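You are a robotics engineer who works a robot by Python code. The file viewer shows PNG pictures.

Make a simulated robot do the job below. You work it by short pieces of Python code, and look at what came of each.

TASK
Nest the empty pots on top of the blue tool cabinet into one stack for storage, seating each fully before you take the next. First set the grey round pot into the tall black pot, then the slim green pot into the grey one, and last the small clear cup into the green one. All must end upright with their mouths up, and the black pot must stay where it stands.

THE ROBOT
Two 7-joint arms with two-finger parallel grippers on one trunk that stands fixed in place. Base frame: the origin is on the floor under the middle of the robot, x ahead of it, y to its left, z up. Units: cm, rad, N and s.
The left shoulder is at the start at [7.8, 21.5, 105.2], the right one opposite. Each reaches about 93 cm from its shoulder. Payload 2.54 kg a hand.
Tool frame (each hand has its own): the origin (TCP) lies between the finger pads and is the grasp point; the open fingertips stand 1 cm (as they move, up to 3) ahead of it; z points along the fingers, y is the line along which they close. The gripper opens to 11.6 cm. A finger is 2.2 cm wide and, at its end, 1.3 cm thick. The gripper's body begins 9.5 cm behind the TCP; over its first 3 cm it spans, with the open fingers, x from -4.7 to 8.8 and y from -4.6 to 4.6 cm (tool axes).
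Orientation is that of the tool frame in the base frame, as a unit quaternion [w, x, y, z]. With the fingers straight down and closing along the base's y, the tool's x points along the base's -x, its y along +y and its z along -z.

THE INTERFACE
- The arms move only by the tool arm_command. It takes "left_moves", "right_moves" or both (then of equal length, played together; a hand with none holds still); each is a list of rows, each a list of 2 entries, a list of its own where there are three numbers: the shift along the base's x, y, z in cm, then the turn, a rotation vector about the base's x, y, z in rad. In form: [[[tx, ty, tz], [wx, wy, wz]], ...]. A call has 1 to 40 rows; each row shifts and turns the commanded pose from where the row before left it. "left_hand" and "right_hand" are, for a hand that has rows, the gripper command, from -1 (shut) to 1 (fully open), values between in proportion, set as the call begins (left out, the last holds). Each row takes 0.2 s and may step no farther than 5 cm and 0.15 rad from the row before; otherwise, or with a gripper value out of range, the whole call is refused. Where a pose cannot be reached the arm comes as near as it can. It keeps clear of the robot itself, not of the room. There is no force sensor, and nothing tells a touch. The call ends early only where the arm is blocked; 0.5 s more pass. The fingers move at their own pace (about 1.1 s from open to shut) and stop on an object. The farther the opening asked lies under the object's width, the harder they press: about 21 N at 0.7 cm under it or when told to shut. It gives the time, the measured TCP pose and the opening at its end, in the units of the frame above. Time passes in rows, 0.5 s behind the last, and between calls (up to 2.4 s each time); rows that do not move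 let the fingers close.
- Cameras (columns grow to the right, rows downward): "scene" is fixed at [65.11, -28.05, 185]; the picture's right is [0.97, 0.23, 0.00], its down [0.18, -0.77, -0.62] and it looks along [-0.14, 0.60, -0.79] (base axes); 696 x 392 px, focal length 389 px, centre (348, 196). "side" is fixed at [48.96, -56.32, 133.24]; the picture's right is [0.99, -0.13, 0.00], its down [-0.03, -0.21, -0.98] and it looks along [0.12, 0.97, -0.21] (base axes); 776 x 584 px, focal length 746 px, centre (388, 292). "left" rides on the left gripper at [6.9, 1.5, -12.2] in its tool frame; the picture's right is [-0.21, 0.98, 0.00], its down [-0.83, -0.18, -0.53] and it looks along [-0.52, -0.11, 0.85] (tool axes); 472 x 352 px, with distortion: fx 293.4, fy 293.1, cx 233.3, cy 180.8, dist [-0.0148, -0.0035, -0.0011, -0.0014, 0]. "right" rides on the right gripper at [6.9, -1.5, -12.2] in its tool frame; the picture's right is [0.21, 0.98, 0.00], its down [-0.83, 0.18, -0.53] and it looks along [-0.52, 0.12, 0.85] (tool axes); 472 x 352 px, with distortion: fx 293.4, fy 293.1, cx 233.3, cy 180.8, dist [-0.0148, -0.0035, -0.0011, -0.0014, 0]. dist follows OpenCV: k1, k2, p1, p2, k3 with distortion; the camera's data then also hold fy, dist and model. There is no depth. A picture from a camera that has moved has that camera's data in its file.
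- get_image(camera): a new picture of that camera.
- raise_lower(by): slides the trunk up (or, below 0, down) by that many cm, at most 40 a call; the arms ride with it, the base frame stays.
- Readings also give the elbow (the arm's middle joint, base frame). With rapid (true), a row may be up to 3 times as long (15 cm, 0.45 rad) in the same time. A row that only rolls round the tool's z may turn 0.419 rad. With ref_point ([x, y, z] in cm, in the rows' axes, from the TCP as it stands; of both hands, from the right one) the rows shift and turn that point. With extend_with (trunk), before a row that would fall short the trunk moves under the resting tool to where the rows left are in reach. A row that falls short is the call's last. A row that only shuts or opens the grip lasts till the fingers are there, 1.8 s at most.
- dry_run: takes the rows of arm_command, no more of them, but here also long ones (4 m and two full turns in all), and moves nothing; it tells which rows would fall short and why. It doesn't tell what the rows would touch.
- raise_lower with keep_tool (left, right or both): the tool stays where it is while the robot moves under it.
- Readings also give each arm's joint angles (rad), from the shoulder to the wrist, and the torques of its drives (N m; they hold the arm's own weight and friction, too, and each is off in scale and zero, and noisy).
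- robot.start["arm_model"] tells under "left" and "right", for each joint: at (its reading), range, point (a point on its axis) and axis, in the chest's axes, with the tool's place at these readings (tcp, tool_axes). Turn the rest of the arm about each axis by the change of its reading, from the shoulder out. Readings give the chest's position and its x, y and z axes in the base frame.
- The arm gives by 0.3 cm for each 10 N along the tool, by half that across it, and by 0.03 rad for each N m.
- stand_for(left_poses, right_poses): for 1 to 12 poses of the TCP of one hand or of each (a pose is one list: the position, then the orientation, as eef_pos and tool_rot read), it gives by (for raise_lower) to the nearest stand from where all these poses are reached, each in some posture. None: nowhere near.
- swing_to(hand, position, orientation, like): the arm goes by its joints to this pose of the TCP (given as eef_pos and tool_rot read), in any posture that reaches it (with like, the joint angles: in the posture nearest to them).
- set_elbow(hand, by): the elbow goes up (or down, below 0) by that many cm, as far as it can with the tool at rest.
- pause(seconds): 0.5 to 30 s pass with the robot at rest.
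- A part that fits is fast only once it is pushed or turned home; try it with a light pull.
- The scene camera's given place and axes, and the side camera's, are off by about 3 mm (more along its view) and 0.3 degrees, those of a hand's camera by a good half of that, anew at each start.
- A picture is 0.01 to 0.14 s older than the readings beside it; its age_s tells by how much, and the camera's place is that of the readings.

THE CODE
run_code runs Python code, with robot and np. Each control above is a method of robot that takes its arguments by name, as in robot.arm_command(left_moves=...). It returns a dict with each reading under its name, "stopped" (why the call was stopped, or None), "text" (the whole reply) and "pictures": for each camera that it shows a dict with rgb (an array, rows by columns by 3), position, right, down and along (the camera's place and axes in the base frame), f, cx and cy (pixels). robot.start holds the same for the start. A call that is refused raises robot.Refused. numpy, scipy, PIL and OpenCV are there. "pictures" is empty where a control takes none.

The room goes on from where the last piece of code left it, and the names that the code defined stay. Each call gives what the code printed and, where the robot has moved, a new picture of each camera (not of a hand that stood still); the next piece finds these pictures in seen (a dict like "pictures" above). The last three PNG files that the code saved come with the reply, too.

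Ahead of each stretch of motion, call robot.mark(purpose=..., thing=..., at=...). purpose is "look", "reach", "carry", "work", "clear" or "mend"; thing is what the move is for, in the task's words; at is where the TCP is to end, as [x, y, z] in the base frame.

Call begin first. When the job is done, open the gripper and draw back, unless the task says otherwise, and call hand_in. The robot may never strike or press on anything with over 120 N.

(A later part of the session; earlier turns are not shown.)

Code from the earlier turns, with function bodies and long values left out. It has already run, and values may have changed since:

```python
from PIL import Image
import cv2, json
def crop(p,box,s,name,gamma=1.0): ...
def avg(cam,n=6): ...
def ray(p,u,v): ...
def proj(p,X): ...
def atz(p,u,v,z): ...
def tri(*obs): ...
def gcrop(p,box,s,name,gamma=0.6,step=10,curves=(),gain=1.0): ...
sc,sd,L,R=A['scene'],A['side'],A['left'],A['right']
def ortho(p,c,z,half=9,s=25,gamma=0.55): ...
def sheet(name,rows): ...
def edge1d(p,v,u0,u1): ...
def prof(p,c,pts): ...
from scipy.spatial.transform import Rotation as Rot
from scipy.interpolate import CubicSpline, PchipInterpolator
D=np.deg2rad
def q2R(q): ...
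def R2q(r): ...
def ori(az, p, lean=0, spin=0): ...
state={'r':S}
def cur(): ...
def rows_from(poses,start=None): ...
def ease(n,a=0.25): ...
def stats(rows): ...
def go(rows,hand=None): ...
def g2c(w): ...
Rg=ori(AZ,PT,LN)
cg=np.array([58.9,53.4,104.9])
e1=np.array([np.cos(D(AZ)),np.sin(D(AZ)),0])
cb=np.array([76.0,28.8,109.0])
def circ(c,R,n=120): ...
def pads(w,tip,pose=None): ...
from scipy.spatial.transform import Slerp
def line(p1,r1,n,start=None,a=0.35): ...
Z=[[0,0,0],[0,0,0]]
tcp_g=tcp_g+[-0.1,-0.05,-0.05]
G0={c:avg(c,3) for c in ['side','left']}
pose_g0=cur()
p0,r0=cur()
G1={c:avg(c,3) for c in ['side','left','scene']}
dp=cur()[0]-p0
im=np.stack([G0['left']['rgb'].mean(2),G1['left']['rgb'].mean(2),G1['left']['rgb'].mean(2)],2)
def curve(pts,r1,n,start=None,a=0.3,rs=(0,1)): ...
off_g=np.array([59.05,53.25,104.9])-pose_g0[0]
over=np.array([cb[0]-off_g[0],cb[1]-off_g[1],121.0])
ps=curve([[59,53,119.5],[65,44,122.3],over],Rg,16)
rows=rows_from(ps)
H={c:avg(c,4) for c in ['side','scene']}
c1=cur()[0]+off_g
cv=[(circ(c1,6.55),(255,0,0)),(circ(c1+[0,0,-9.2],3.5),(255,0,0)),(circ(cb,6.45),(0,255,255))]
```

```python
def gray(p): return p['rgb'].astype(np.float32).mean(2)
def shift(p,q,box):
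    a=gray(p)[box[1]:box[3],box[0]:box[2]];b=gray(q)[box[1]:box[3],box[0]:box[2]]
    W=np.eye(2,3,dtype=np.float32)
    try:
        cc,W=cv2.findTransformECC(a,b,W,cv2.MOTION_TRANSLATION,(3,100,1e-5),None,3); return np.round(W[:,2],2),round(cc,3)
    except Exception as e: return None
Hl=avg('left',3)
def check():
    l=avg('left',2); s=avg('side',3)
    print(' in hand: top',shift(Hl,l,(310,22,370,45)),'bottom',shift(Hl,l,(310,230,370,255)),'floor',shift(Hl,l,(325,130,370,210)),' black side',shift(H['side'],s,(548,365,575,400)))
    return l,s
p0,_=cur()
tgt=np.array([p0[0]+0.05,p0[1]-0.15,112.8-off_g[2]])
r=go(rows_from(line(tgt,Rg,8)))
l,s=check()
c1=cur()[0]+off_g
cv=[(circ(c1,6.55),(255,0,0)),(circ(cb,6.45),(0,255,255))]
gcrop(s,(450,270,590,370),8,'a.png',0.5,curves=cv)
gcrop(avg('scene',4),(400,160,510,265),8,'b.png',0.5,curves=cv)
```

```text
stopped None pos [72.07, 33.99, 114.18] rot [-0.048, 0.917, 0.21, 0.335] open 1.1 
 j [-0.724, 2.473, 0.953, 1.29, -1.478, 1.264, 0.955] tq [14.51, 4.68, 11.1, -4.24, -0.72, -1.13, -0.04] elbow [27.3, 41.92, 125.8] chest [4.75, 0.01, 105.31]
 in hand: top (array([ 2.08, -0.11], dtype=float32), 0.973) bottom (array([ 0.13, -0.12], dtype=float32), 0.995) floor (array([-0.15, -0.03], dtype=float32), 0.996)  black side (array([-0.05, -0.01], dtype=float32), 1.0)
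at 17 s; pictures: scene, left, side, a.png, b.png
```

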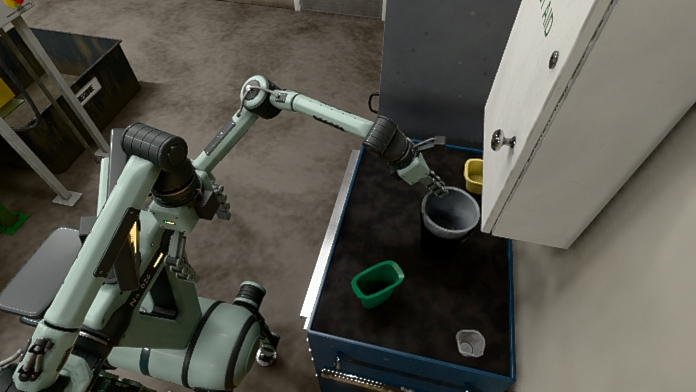

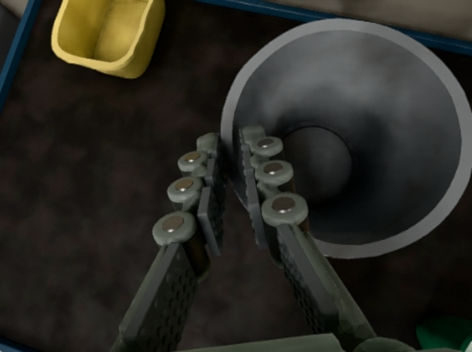

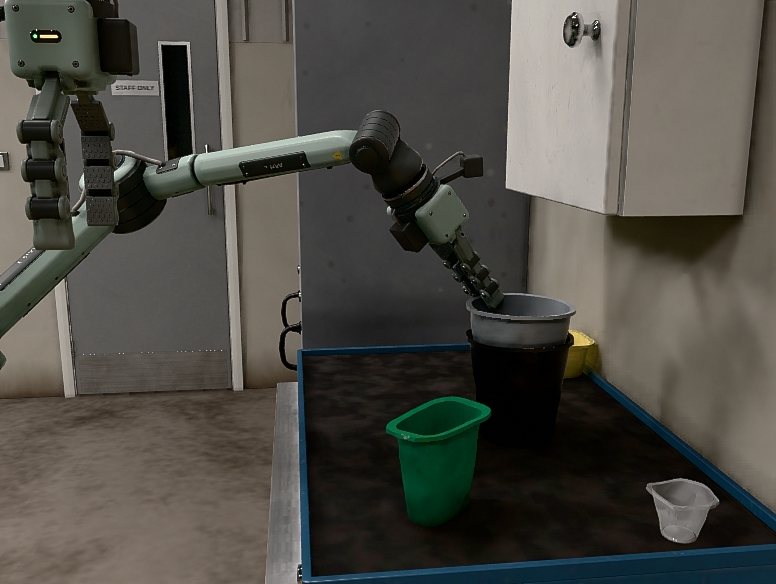

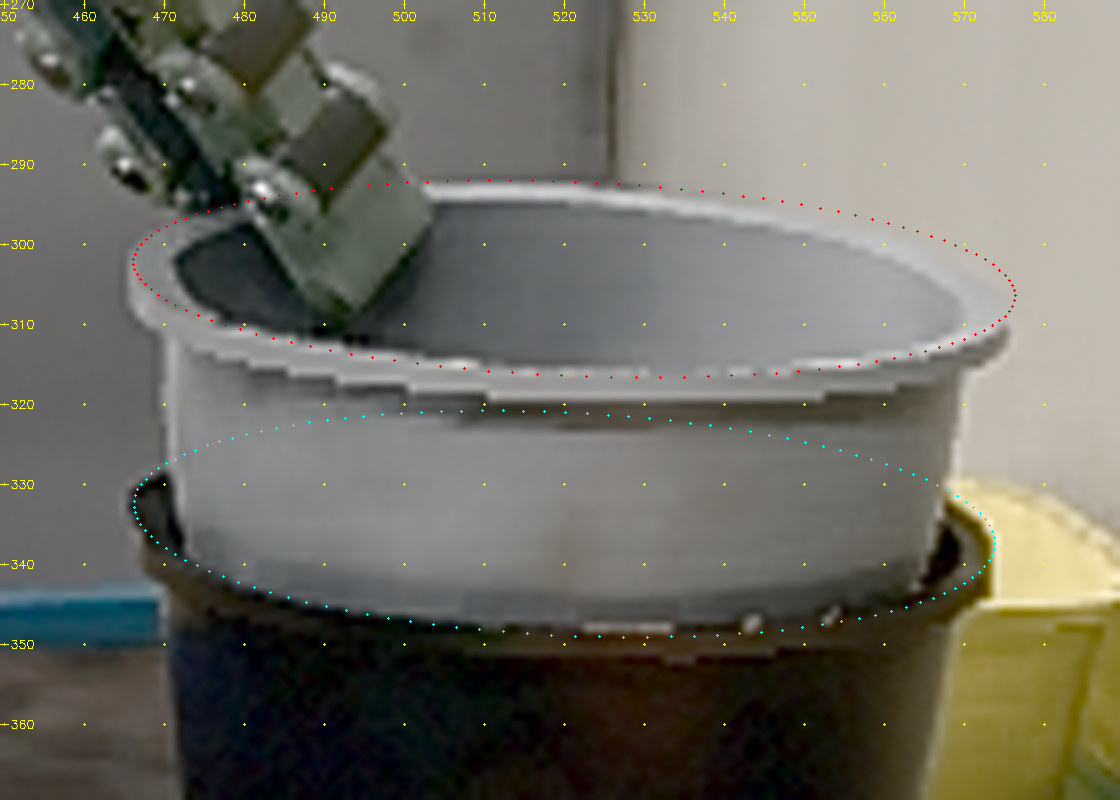

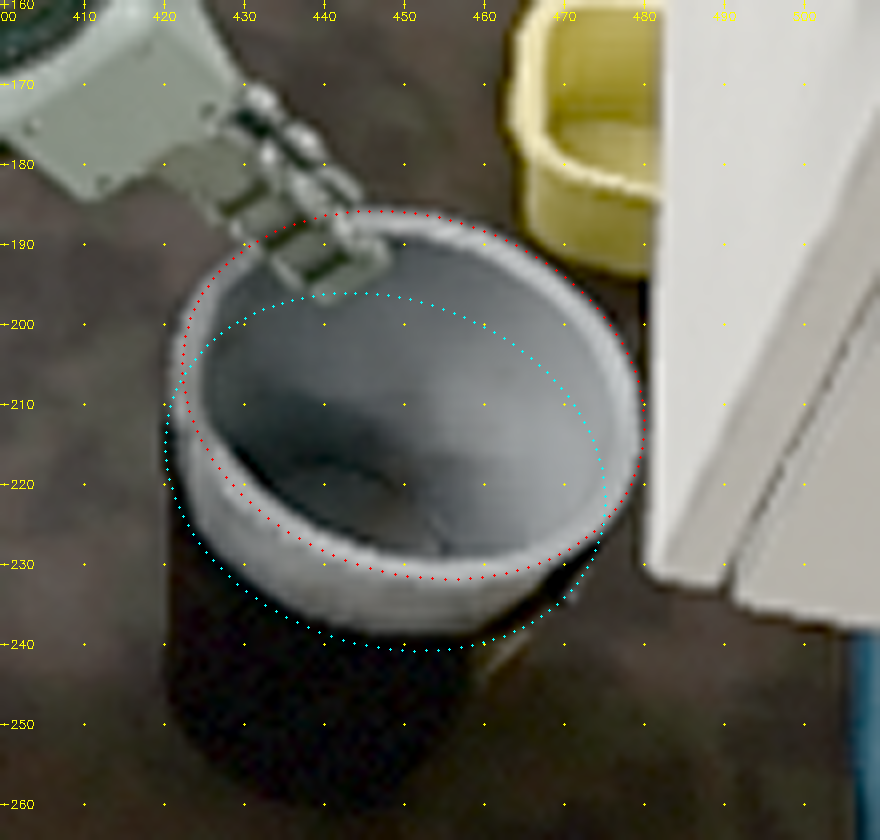

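```python
Hl=l; Hs=s
def step(d,n=3):
    return go([[(np.array(d)/n).tolist(),[0,0,0]]]*n)
def check():
    l=avg('left',3); s=avg('side',3)
    print(' in hand: top',shift(Hl,l,(290,25,400,60)),'bottom',shift(Hl,l,(310,215,430,250)),'floor',shift(Hl,l,(325,130,370,210)),'\n black side',shift(H['side'],s,(548,365,575,400)),'black left',shift(H['side'],s,(462,340,485,365)))
    return l,s
r=step([0.08,0,-1.2],4); l,s=check()
gcrop(s,(450,270,590,370),8,'a.png',0.5)
```

```text
stopped None pos [72.13, 33.79, 113.61] rot [-0.049, 0.915, 0.211, 0.341] open 1.1 
 j [-0.726, 2.464, 0.942, 1.314, -1.494, 1.243, 0.979] tq [9.99, 4.68, 7.28, -1.42, 0.19, -0.03, -0.08] elbow [27.45, 42.26, 125.59] chest [4.89, 0.15, 105.34]
 in hand: top (array([ 1.12, -0.79], dtype=float32), 0.995) bottom (array([0.77, 0.26], dtype=float32), 0.995) floor (array([ 1.58, -0.36], dtype=float32), 0.992) 
 black side (array([ 0.41, -0.04], dtype=float32), 0.987) black left (array([-0.06,  0.81], dtype=float32), 0.84)
at 18 s; pictures: scene, left, side, a.png
```

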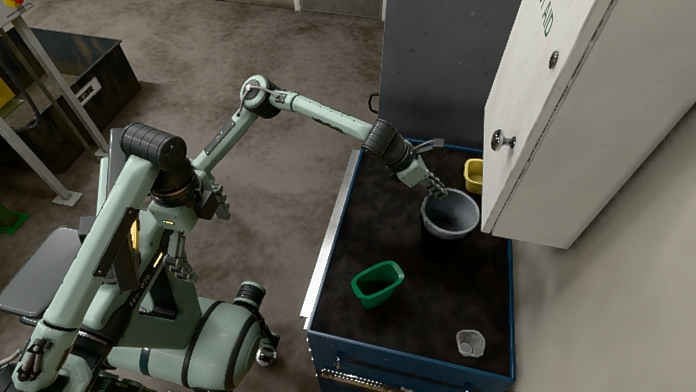

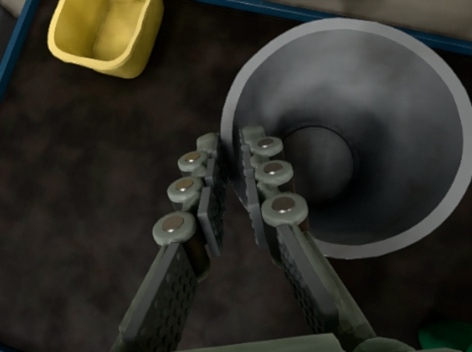

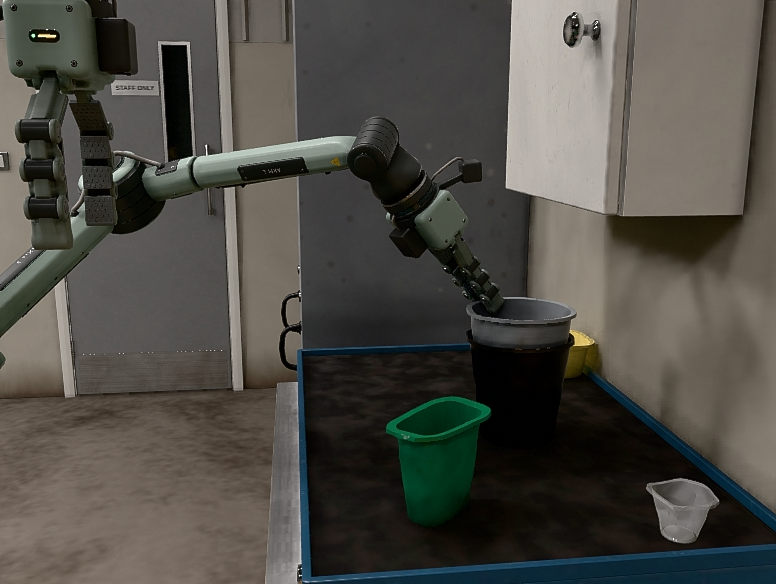

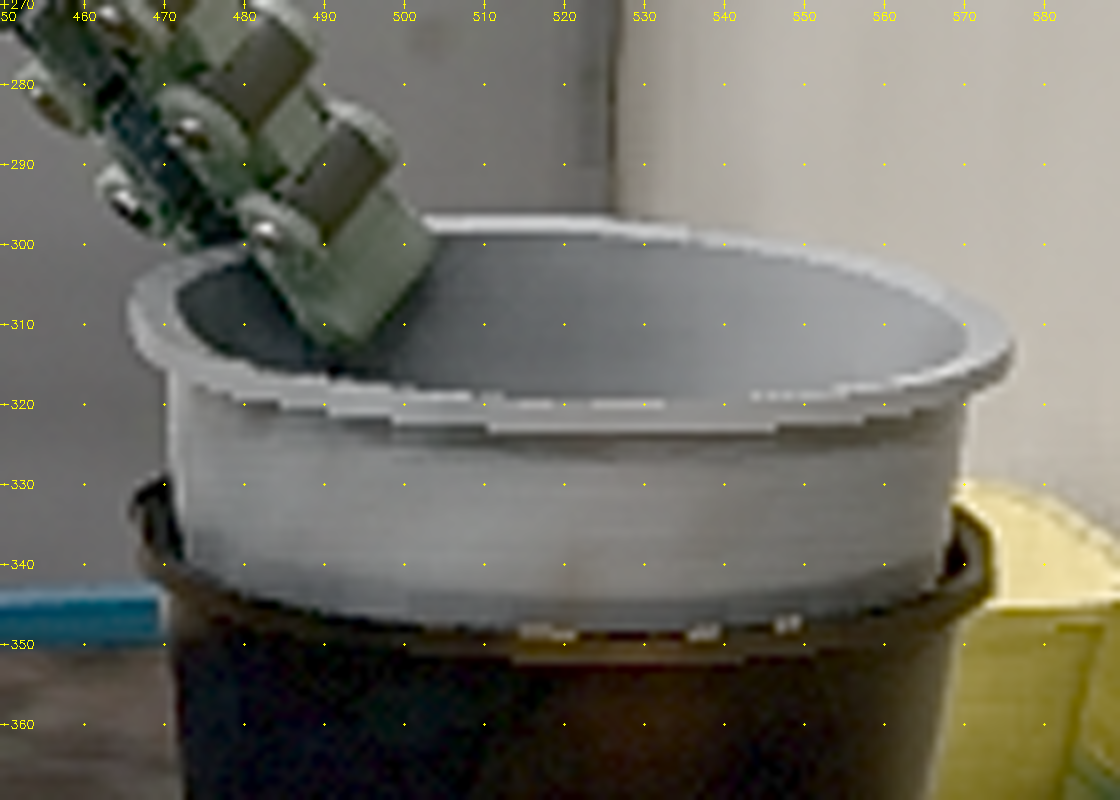

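```python
robot.mark(purpose='clear',thing='grey round pot',at=[69.4,32.5,119.5])
r=go([[[0,0,0.15],[0,0,0]]]*3+[Z],g2c(3.4))
l,s=check()
p0,_=cur()
r=go(rows_from(line(p0+[0,0,5.5]-3*e1,Rg,6)))
J={c:avg(c,4) for c in ['side','scene','left']}
c1=np.array([75.95,28.8,112.2])
cv=[(circ(c1,6.55),(255,0,0)),(circ(cb,6.45),(0,255,255))]
gcrop(J['side'],(450,270,590,370),8,'a.png',0.5,curves=cv)
gcrop(J['scene'],(400,80,590,265),5,'b.png',0.7,curves=cv)
gcrop(J['side'],(490,0,660,230),4,'c.png',1.0)
```

```text
stopped None pos [72.22, 33.85, 113.45] rot [-0.053, 0.916, 0.21, 0.337] open 3.39 
 j [-0.742, 2.466, 0.967, 1.302, -1.504, 1.265, 0.969] tq [14.54, 4.82, 10.83, -3.84, -0.81, -1.0, -0.02] elbow [27.9, 42.18, 125.28] chest [4.79, -0.05, 105.25]
 in hand: top (array([ 2.51, -1.75], dtype=float32), 0.986) bottom (array([7.62, 0.94], dtype=float32), 0.861) floor (array([ 31.85, -35.46], dtype=float32), 0.952) 
 black side (array([ 0.24, -0.06], dtype=float32), 0.996) black left (array([-0.39,  0.68], dtype=float32), 0.824)
stopped None pos [69.4, 32.55, 119.03] rot [-0.048, 0.916, 0.211, 0.337] open 3.39 
 j [-0.646, 2.489, 0.981, 1.285, -1.44, 1.354, 0.942] tq [13.07, 5.46, 10.21, -4.34, -0.76, -0.94, 0.01] elbow [25.88, 41.26, 127.47] chest [4.78, -0.05, 105.25]
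at 20 s; pictures: scene, left, side, a.png, b.png, c.png
```

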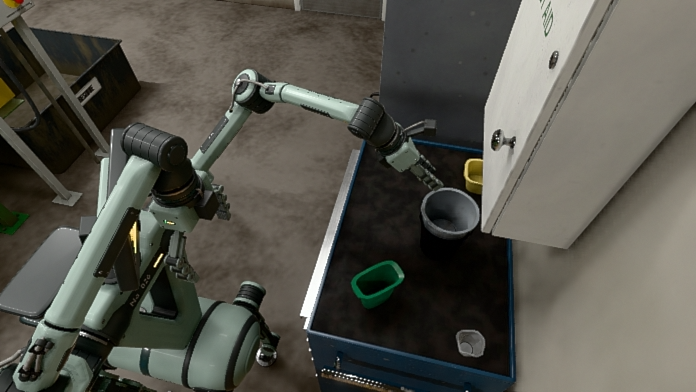

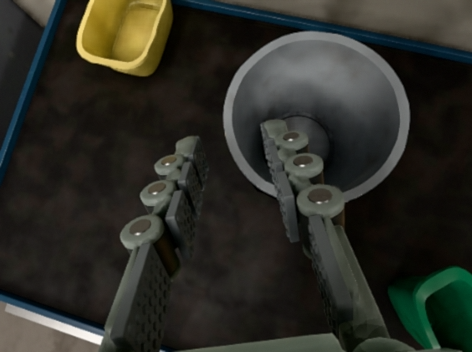

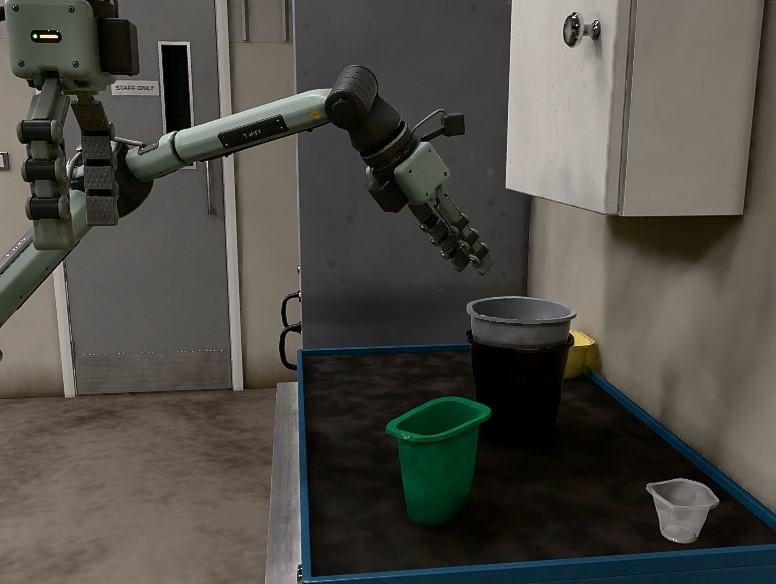

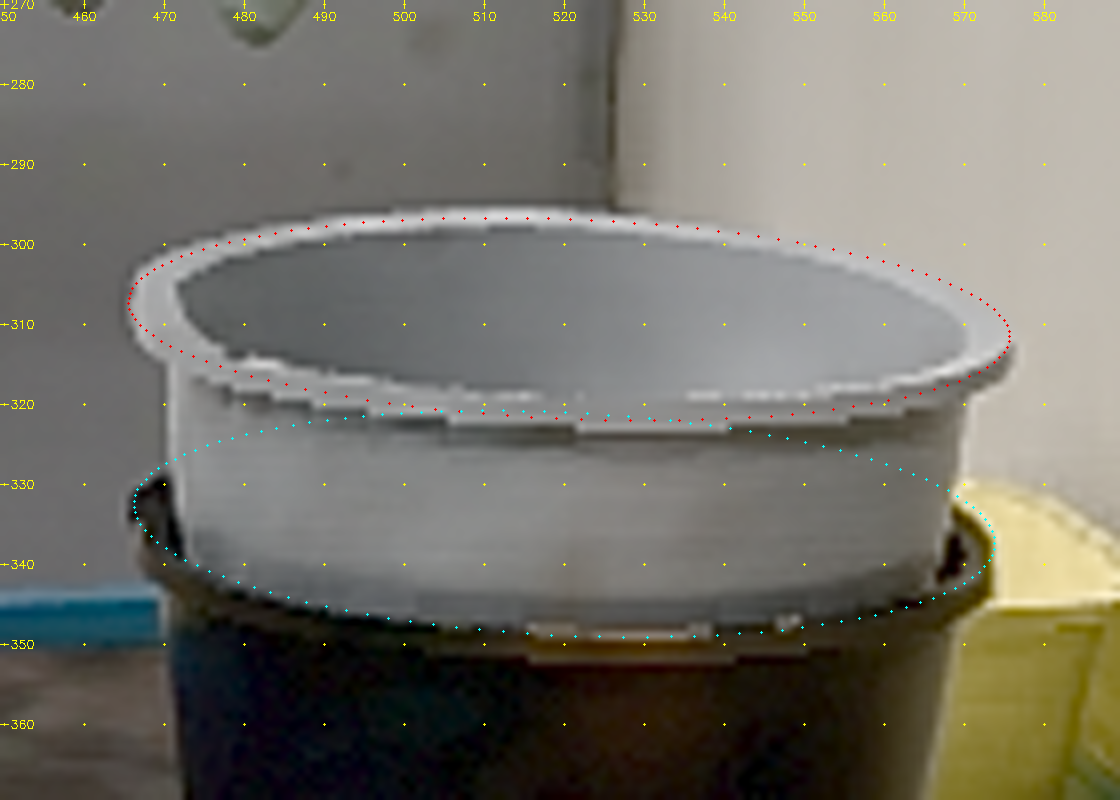

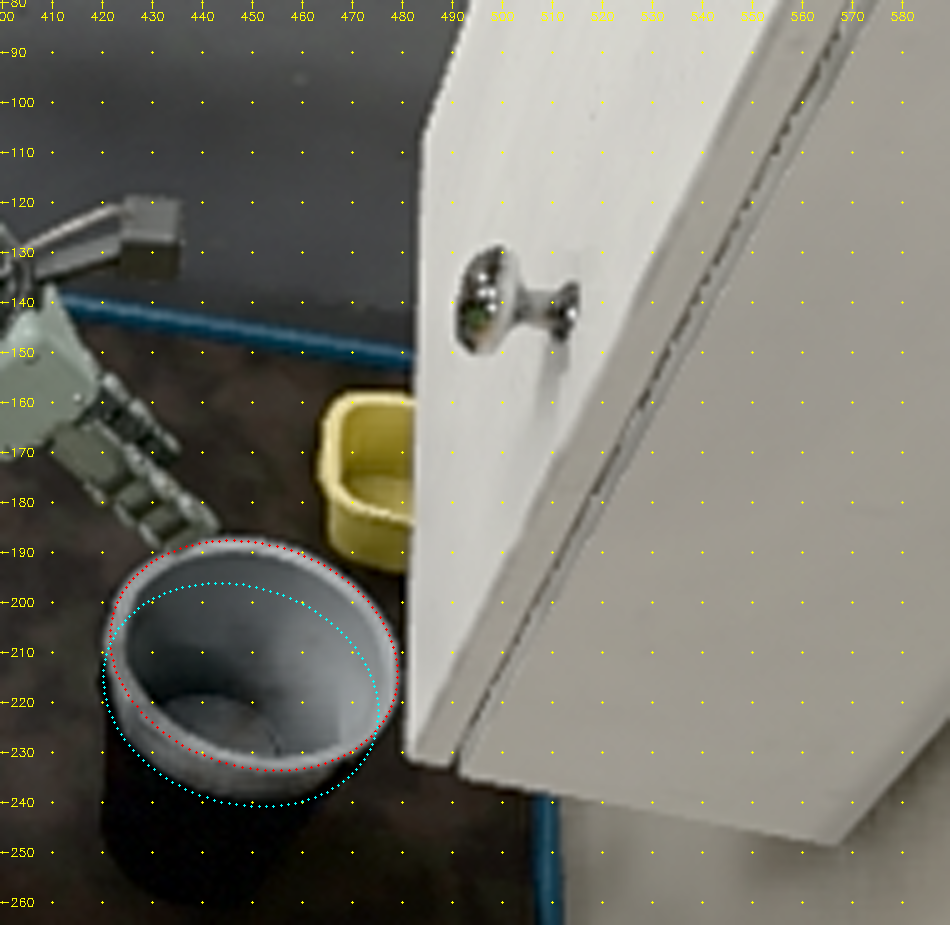

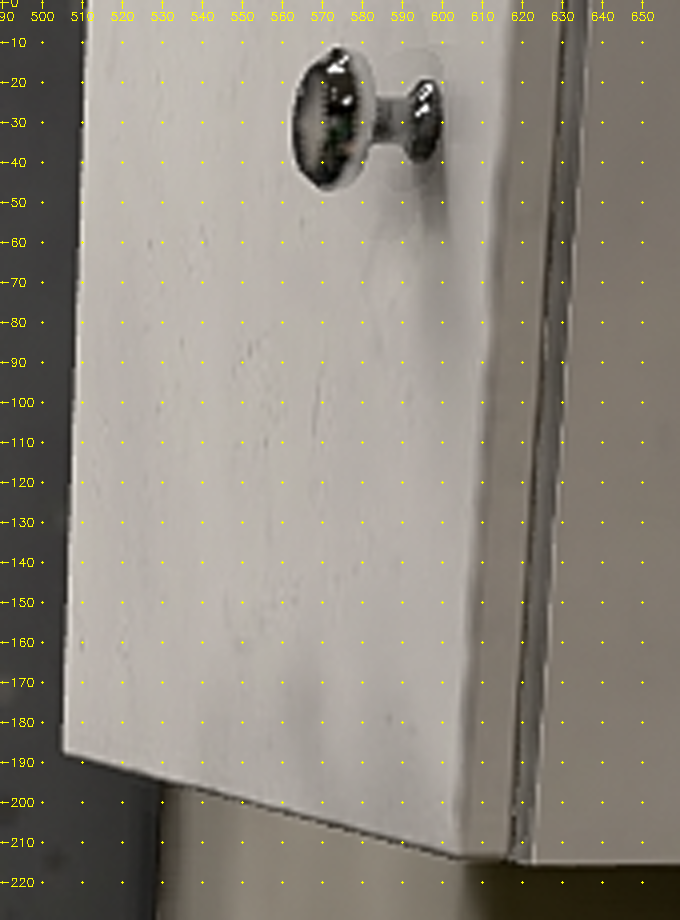

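```python
print('cupb',tri((sc,481,231),(sd,604,213.3)),tri((sc,484.3,106),(sd,505,187.3)))
from scipy.optimize import least_squares
from scipy import ndimage as ndi
def sq(c,a,b,th,n,N=160):
    t=np.linspace(0,2*np.pi,N,endpoint=False)
    r=(np.abs(np.cos(t)/a)**n+np.abs(np.sin(t)/b)**n)**(-1/n)
    return np.c_[c[0]+r*np.cos(t+th),c[1]+r*np.sin(t+th),np.full(N,c[2])]
cgr=np.array([62.6,11.1,105.75]);th=D(42)
cv=[(sq(cgr,6.15,3.55,th,3.5),(255,0,0)),(sq(cgr,5.15,2.75,th,3.5),(255,0,255)),(sq([62.6,11.1,95.7],3.8,2.0,th,3.5),(255,255,255))]
a=gcrop(sd,(375,385,505,535),5,None,0.6,curves=cv);b=gcrop(sc,(340,250,410,325),10,None,0.6,curves=cv)
Image.fromarray(np.hstack([a,b])).save('a.png')
a=gcrop(R,(220,205,295,295),8,None,0.6,curves=cv);b=gcrop(L,(178,235,258,325),8,None,0.6,curves=cv)
Image.fromarray(np.hstack([a,b])).save('b.png')
Rn=ori(42,45)
f1=np.array([np.cos(th),np.sin(th),0]);f2=np.array([-f1[1],f1[0],0])
tcp_n=cgr+[0,0,-1.5]-Rn.apply([-1.1,0,2.3])-0.1*f1; print(tcp_n)
pre_n=tcp_n+[0,0,5]-2*f1
print(robot.dry_run(left_moves=rows_from([(pre_n,Rn),(tcp_n,Rn),(tcp_n+[0,0,17.5],Rn),(tcp_n+[13.3,17.7,17.5],Rn),(tcp_n+[13.3,17.7,8],Rn)]))['text'])
```

```text
cupb (array([ 79.89,  15.1 , 125.15]), [array([0.1, 0.1]), array([-0.3, -0. ])]) (array([ 79.92,  51.34, 125.12]), [array([0.7, 0.3]), array([-1.2, -0.2])])
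[ 61.89510622  10.46531079 106.65416306]
left hand would fall short: row 1, 2, 3, 4, 5 (row 1: joint 2 at its end (1 is at the shoulder); short by 13.0 cm and 0.157 rad; another posture of the arm reaches the last pose; with extend_with the robot looks for a place from which the rows are in reach)
at 20 s; pictures: scene, side, a.png, b.png
```

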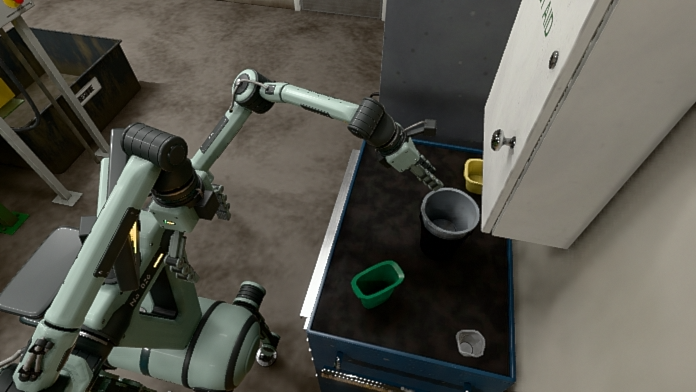

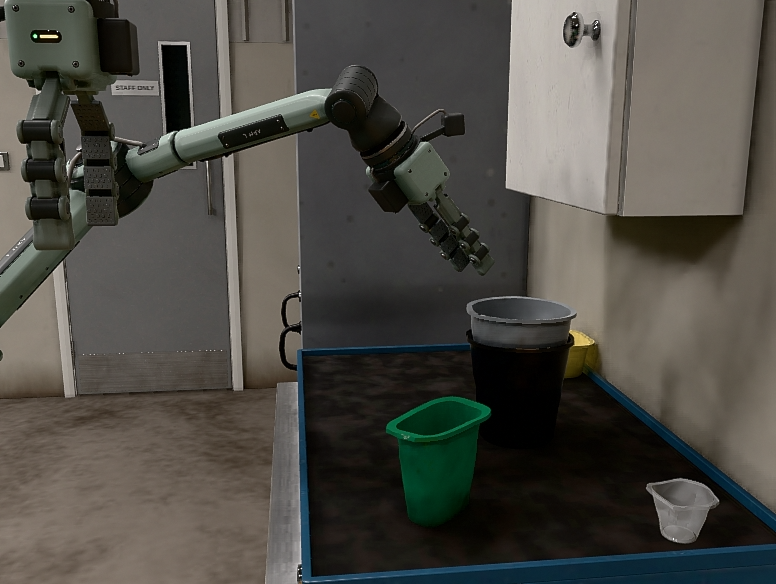

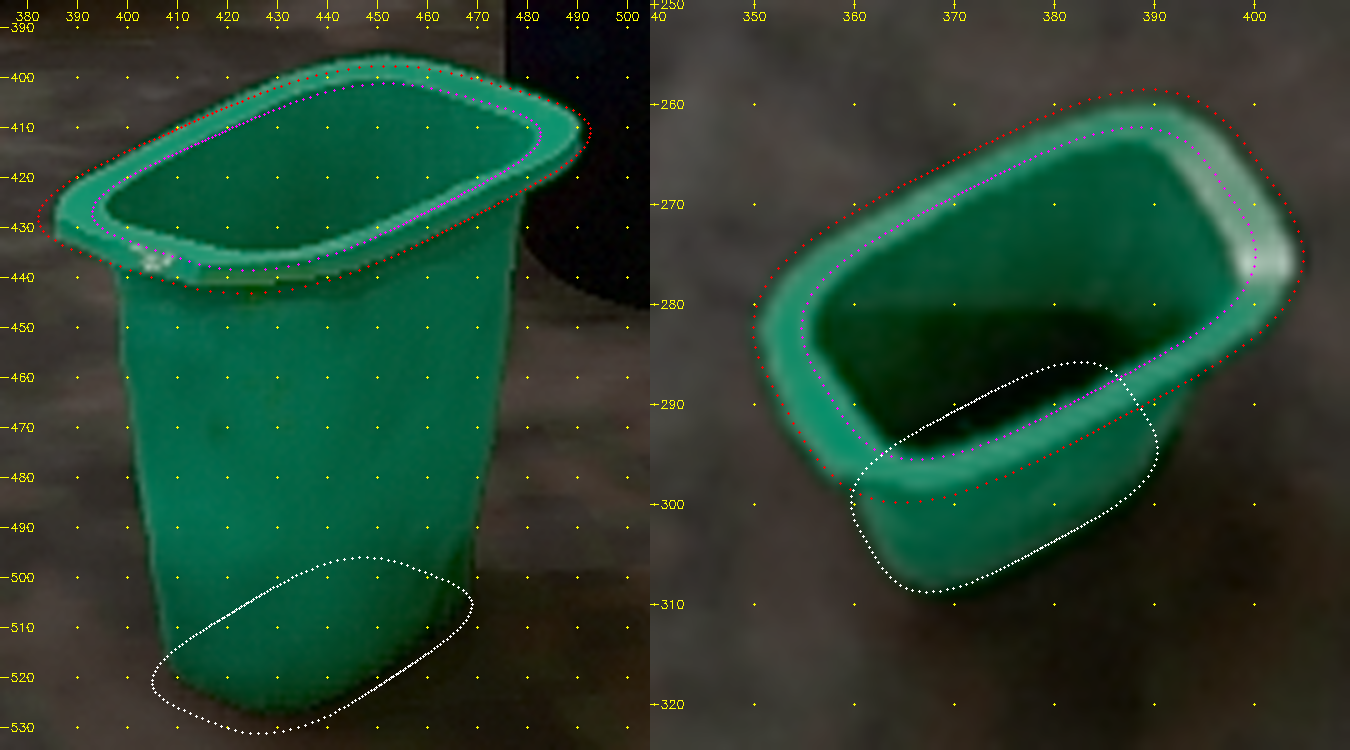

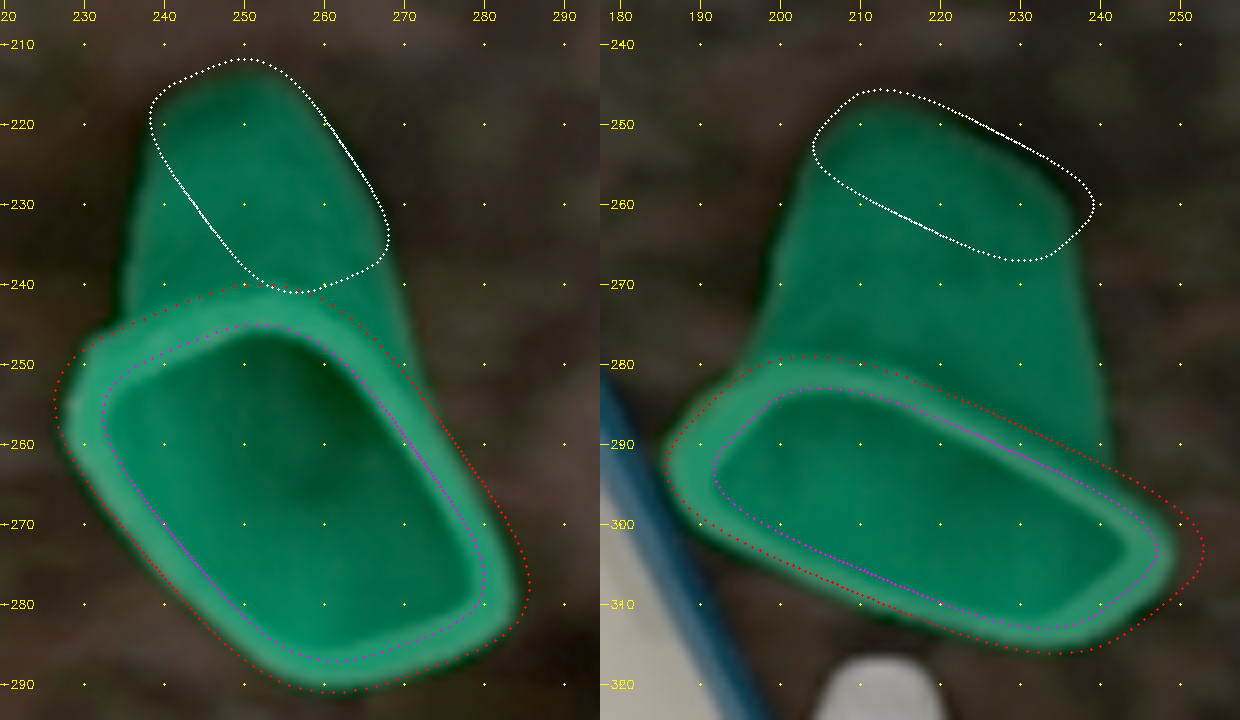

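```python
sc2=avg('scene',12); sd2=avg('side',8)
def ortho_r(p,c,z,th,half,s,gamma=1.0,gain=1.0):
    n=int(2*half*s); g=(np.arange(n)+.5)/s-half
    U,V=np.meshgrid(g,-g); X=c[0]+U*np.cos(th)-V*np.sin(th);Y=c[1]+U*np.sin(th)+V*np.cos(th)
    uv=proj(p,np.c_[X.ravel(),Y.ravel(),np.full(X.size,z)]).astype(np.float32)
    im=cv2.remap(p['rgb'].astype(np.float32),uv[:,0].reshape(n,n),uv[:,1].reshape(n,n),cv2.INTER_CUBIC)
    im=np.ascontiguousarray((255*(np.clip(im*gain,0,255)/255)**gamma).astype(np.uint8))
    for x in np.arange(-int(half),int(half)+.1,.5):
        for y in np.arange(-int(half),int(half)+.1,.5):
            big=(x%1==0 and y%1==0)
            cv2.circle(im,(int((x+half)*s),int((half-y)*s)),2 if (x==0 and y==0) else (1 if big else 0),(255,255,0) if big else (255,0,0),-1)
        if x%1==0:
            cv2.putText(im,str(int(x)),(int((x+half)*s)-5,12),0,0.4,(255,255,0),1);cv2.putText(im,str(int(x)),(2,int((half-x)*s)+4),0,0.4,(255,255,0),1)
    return im
sheet('a.png',[[ortho_r(p,(84.45,3.85),100.15,D(8),4.2,70,gain=1.5) for p in (sc2,sd2)],[ortho_r(p,(84.45,3.85),100.15,D(8),4.2,70,gain=1.3) for p in (R,L)]])
sheet('b.png',[[ortho_r(p,(62.6,11.1),105.95,D(42),7,45,gain=2) for p in (sc2,sd2)],[ortho_r(p,(62.6,11.1),105.95,D(42),7,45,gain=1.5) for p in (R,L)]])
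```

```text
at 20 s; pictures: a.png, b.png
```

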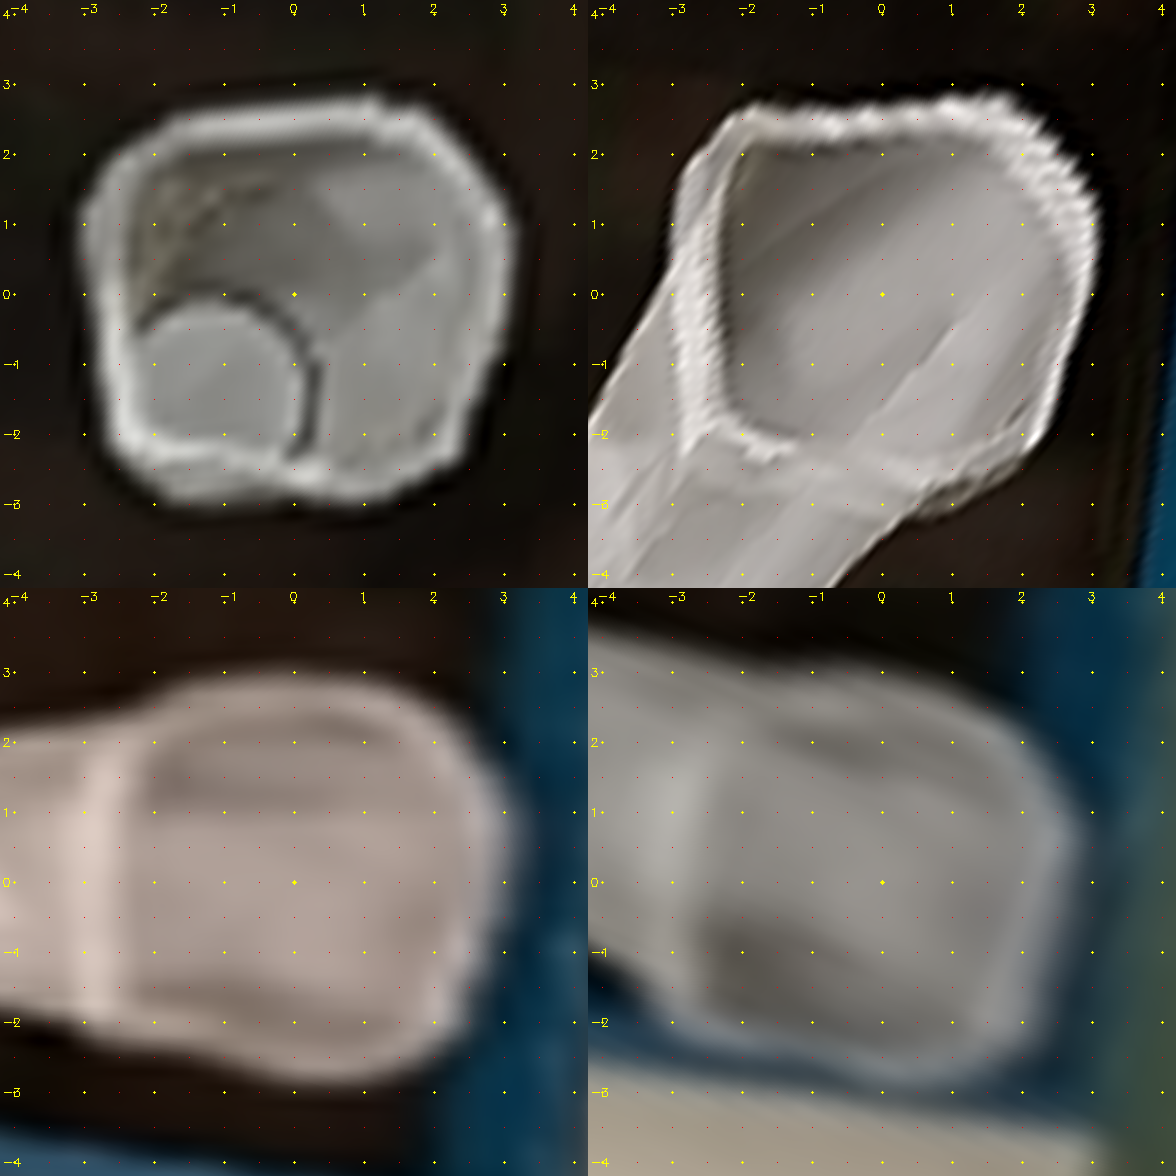

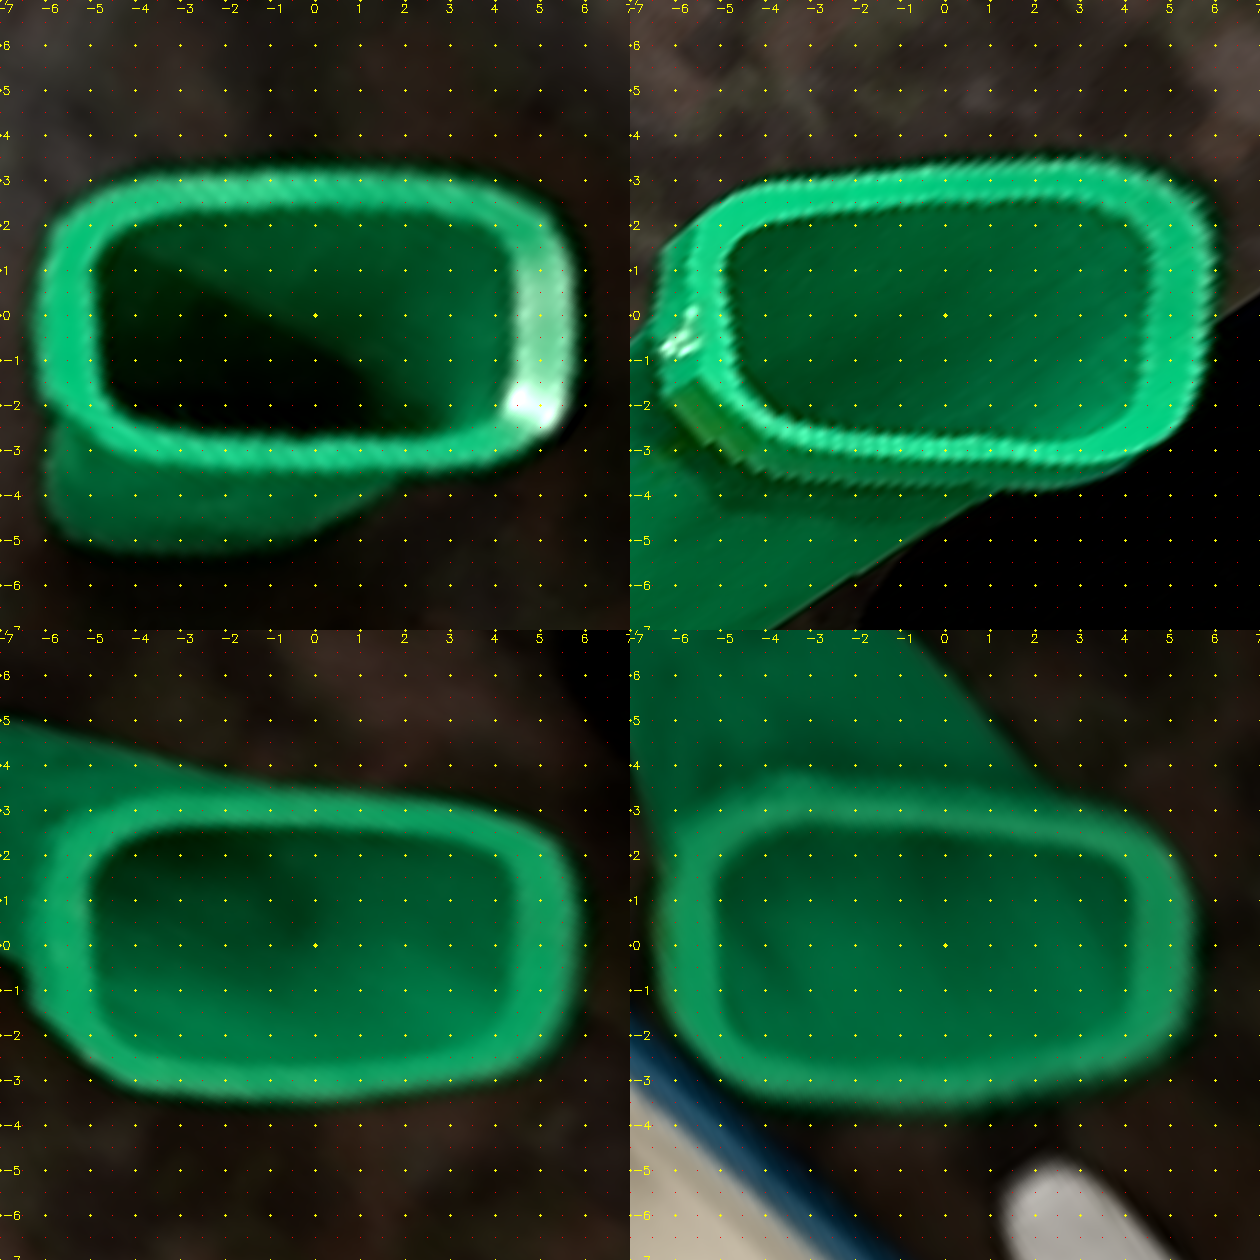

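```python
state['hand']='right'
def cur(h=None):
    h=h or state['hand']; r=state['r']; return np.array(r[h+'_eef_pos'],float),q2R(r[h+'_tool_rot'])
def go(rows,hand=None,other=None):
    h=state['hand']; kw={h+'_moves':rows}
    if hand is not None: kw[h+'_hand']=hand
    if other is not None: kw['left_moves']=other
    r=robot.arm_command(**kw); state['r']=r
    print('stopped',r['stopped'],'pos',r[h+'_eef_pos'],'rot',r[h+'_tool_rot'],'open',r[h+'_opening'],'\n j',r[h+'_joint angles'],'tq',r[h+'_joint torques'],'elbow',r[h+'_elbow'],'chest',r.get('chest position'))
    return r
def tip(w): return 3-(7.2-np.sqrt(7.2**2-(w/2-0.8)**2))
print([round(tip(w),2) for w in (11.6,9,6.6,5.45,3.6)])
def hd(az): return np.array([np.cos(D(az)),np.sin(D(az)),0])
cgr=np.array([62.45,10.95,105.95]); cst=np.array([75.95,28.8,112.35]); ccup=np.array([84.45,3.8,100.15])
for PN in (62,66,70):
    Rn=ori(42,PN)
    tcp_n=cgr+[0,0,-1.6]+1.4*hd(42)-Rn.apply([-1.1,0,tip(6.6)])
    pre_n=tcp_n+[0,0,4.5]-5*hd(42)
    p0,r0=cur()
    s=ease(24,0.15)
    poses=[(p0+(pre_n-p0)*si+np.array([0,0,3*np.sin(np.pi*si)]),ori(42,PN*si,0,138*(1-si))) for si in s]
    rows=rows_from(poses)
    pl,rl=cur('left'); lrows=rows_from(line([46,48,122],rl,16,start=(pl,rl)),start=(pl,rl))+[Z]*8
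    print(PN,tcp_n.round(2),stats(rows),robot.dry_run(left_moves=lrows,right_moves=rows)['text'])
    Rp=ori(36,PN); offn=Rn.inv().apply(cgr-tcp_n)
    at=lambda c,Rx:(np.array(c)-Rx.apply(offn),Rx)
    more=[(tcp_n,Rn),at(cgr+[0,0,17.5],Rn),at(cst*[1,1,0]+[0,0,123.6],Rp),at(cst*[1,1,0]+[0,0,114.5],Rp)]
    rr=rows_from(poses+more)
    print('   ',robot.dry_run(left_moves=lrows+[Z]*4,right_moves=rr)['text'])
```

```text
[np.float64(0.98), np.float64(1.98), np.float64(2.55), np.float64(2.74), np.float64(2.93)]
62 [ 62.2   10.72 106.52] (24, np.float64(1.69), np.float64(0.124)) every row is in reach
    right hand would fall short: row 27 (row 27: joint 2 at its end (1 is at the shoulder); short by 1.8 cm and 0.0 rad; another posture of the arm reaches the last pose; with extend_with the robot looks for a place from which the rows are in reach)
66 [ 62.09  10.63 106.39] (24, np.float64(1.69), np.float64(0.126)) every row is in reach
    every row is in reach
70 [ 61.99  10.53 106.26] (24, np.float64(1.69), np.float64(0.127)) every row is in reach
    every row is in reach
at 20 s; pictures: scene, side
```

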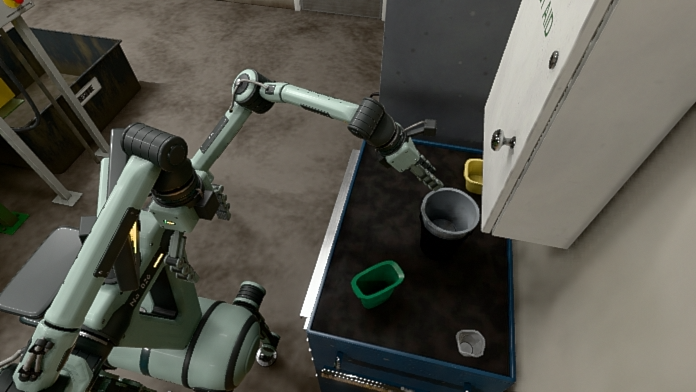

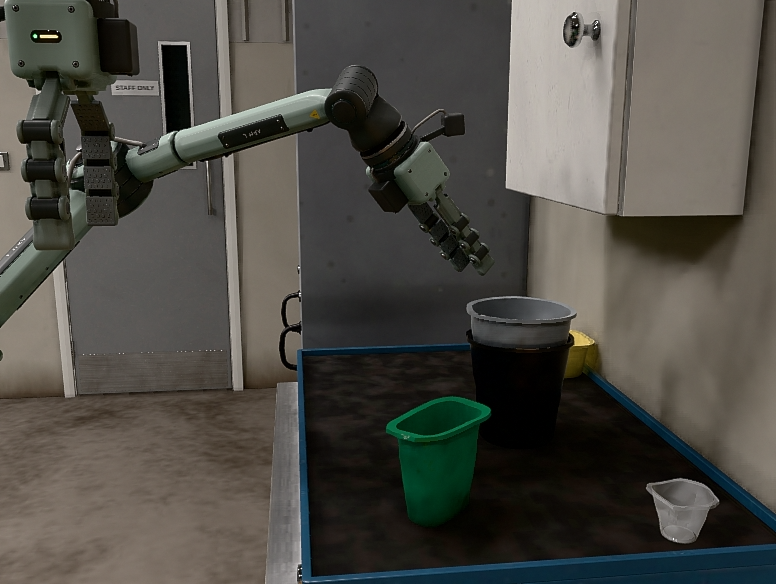

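```python
print('vise bolt',tri((R,56,70),(L,22,193)))
print('bench corner',tri((R,107,277),(L,147,325)))
PN=69;Rn=ori(42,PN)
tcp_n=cgr+[0,0,-1.6]+1.4*hd(42)-Rn.apply([-1.1,0,tip(6.6)])
pre_n=tcp_n+[0,0,4.5]-5*hd(42)
p0,r0=cur(); s=ease(24,0.15)
poses=[(p0+(pre_n-p0)*si+np.array([0,0,3*np.sin(np.pi*si)]),ori(42,PN*si,0,138*(1-si))) for si in s]
rows=rows_from(poses); offn=Rn.inv().apply(cgr-tcp_n)
at=lambda c,Rx,o:(np.array(c)-Rx.apply(o),Rx)
for azp in (36,42):
  for PC in (58,62,66):
    Rp=ori(azp,PN); Rc=ori(8,PC); Rq=ori(azp,PC)
    tcp_c=ccup+[0,0,-0.7]+0.7*hd(8)-Rc.apply([-1.1,0,tip(5.5)]); offc=Rc.inv().apply(ccup-tcp_c)
    more=[(tcp_n,Rn),at(cgr+[0,0,17.5],Rn,offn),at(cst*[1,1,0]+[0,0,123.6],Rp,offn),at(cst*[1,1,0]+[0,0,114.5],Rp,offn),
      (np.array([66,19,119.]),Rp),(tcp_c+[-4,0,4],Rc),(tcp_c,Rc),at([74,16,120],Rq,offc),at(cst*[1,1,0]+[0,0,120],Rq,offc),at(cst*[1,1,0]+[0,0,115],Rq,offc)]
    print(azp,PC,robot.dry_run(left_moves=lrows+[Z]*10,right_moves=rows_from(poses+more))['text'])
```

```text
vise bolt (array([ 42.43, -26.96,  89.07]), [array([0.1, 0.3]), array([-0.1, -0.2])])
bench corner (array([ 93.72, -19.71,  88.19]), [array([0. , 0.4]), array([-0.1, -0.4])])
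36 58 right hand would fall short: row 33 (row 33: joint 2 at its end (1 is at the shoulder); short by 1.8 cm and 0.0 rad; another posture of the arm reaches the last pose; with extend_with the robot looks for a place from which the rows are in reach)
36 62 every row is in reach
36 66 every row is in reach
42 58 right hand would fall short: row 33 (row 33: joint 2 at its end (1 is at the shoulder); short by 1.8 cm and 0.0 rad; another posture of the arm reaches the last pose; with extend_with the robot looks for a place from which the rows are in reach)
42 62 every row is in reach
42 66 every row is in reach
at 20 s; pictures: scene, side
```

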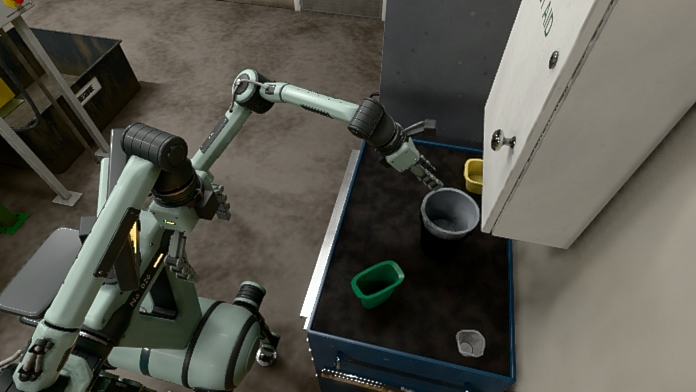

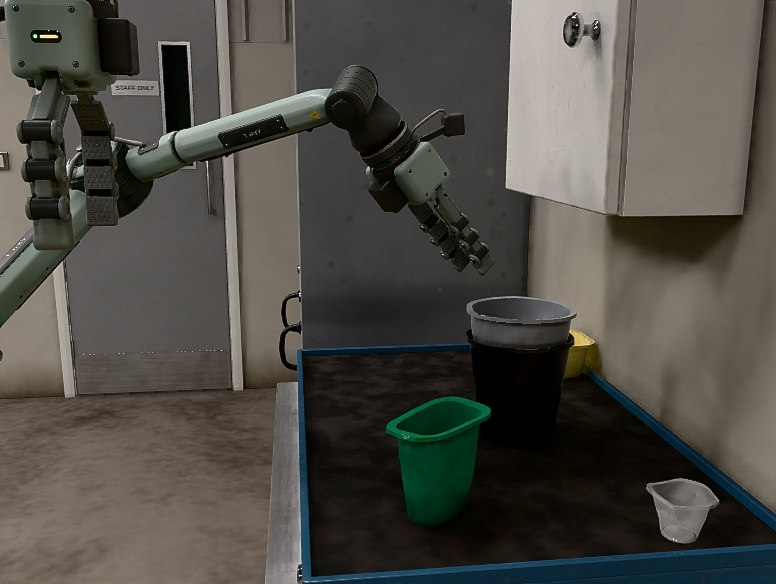

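```python
robot.mark(purpose='reach',thing='slim green pot',at=tcp_n.round(1).tolist())
r=go(rows,g2c(9.2),other=lrows); print(pre_n)
K={c:avg(c,4) for c in ['side','right']}
cv=[(sq(cgr,5.85,3.3,th,4),(255,0,0)),(sq(cgr,4.7,2.65,th,4),(255,0,255)),(pads(9.2,tip(9.2)),(0,255,255))]
gcrop(K['right'],(0,0,472,352),3,'a.png',0.6,step=20,curves=cv)
sheet('b.png',[[ortho_r(K['right'],cgr,105.95,D(42),7,60,gain=1.5)]])
```

```text
stopped None pos [58.3, 7.22, 110.72] rot [-0.205, 0.768, 0.296, 0.53] open 9.2 
 j [2.347, 0.564, -2.009, 2.04, -2.222, 0.51, 1.405] tq [15.29, 0.01, 6.65, -3.43, -0.62, -0.37, -0.04] elbow [30.46, -38.56, 125.96] chest [4.77, -0.04, 105.27]
[ 58.29706386   7.2106795  110.79150664]
at 26 s; pictures: scene, right, left, side, a.png, b.png
```

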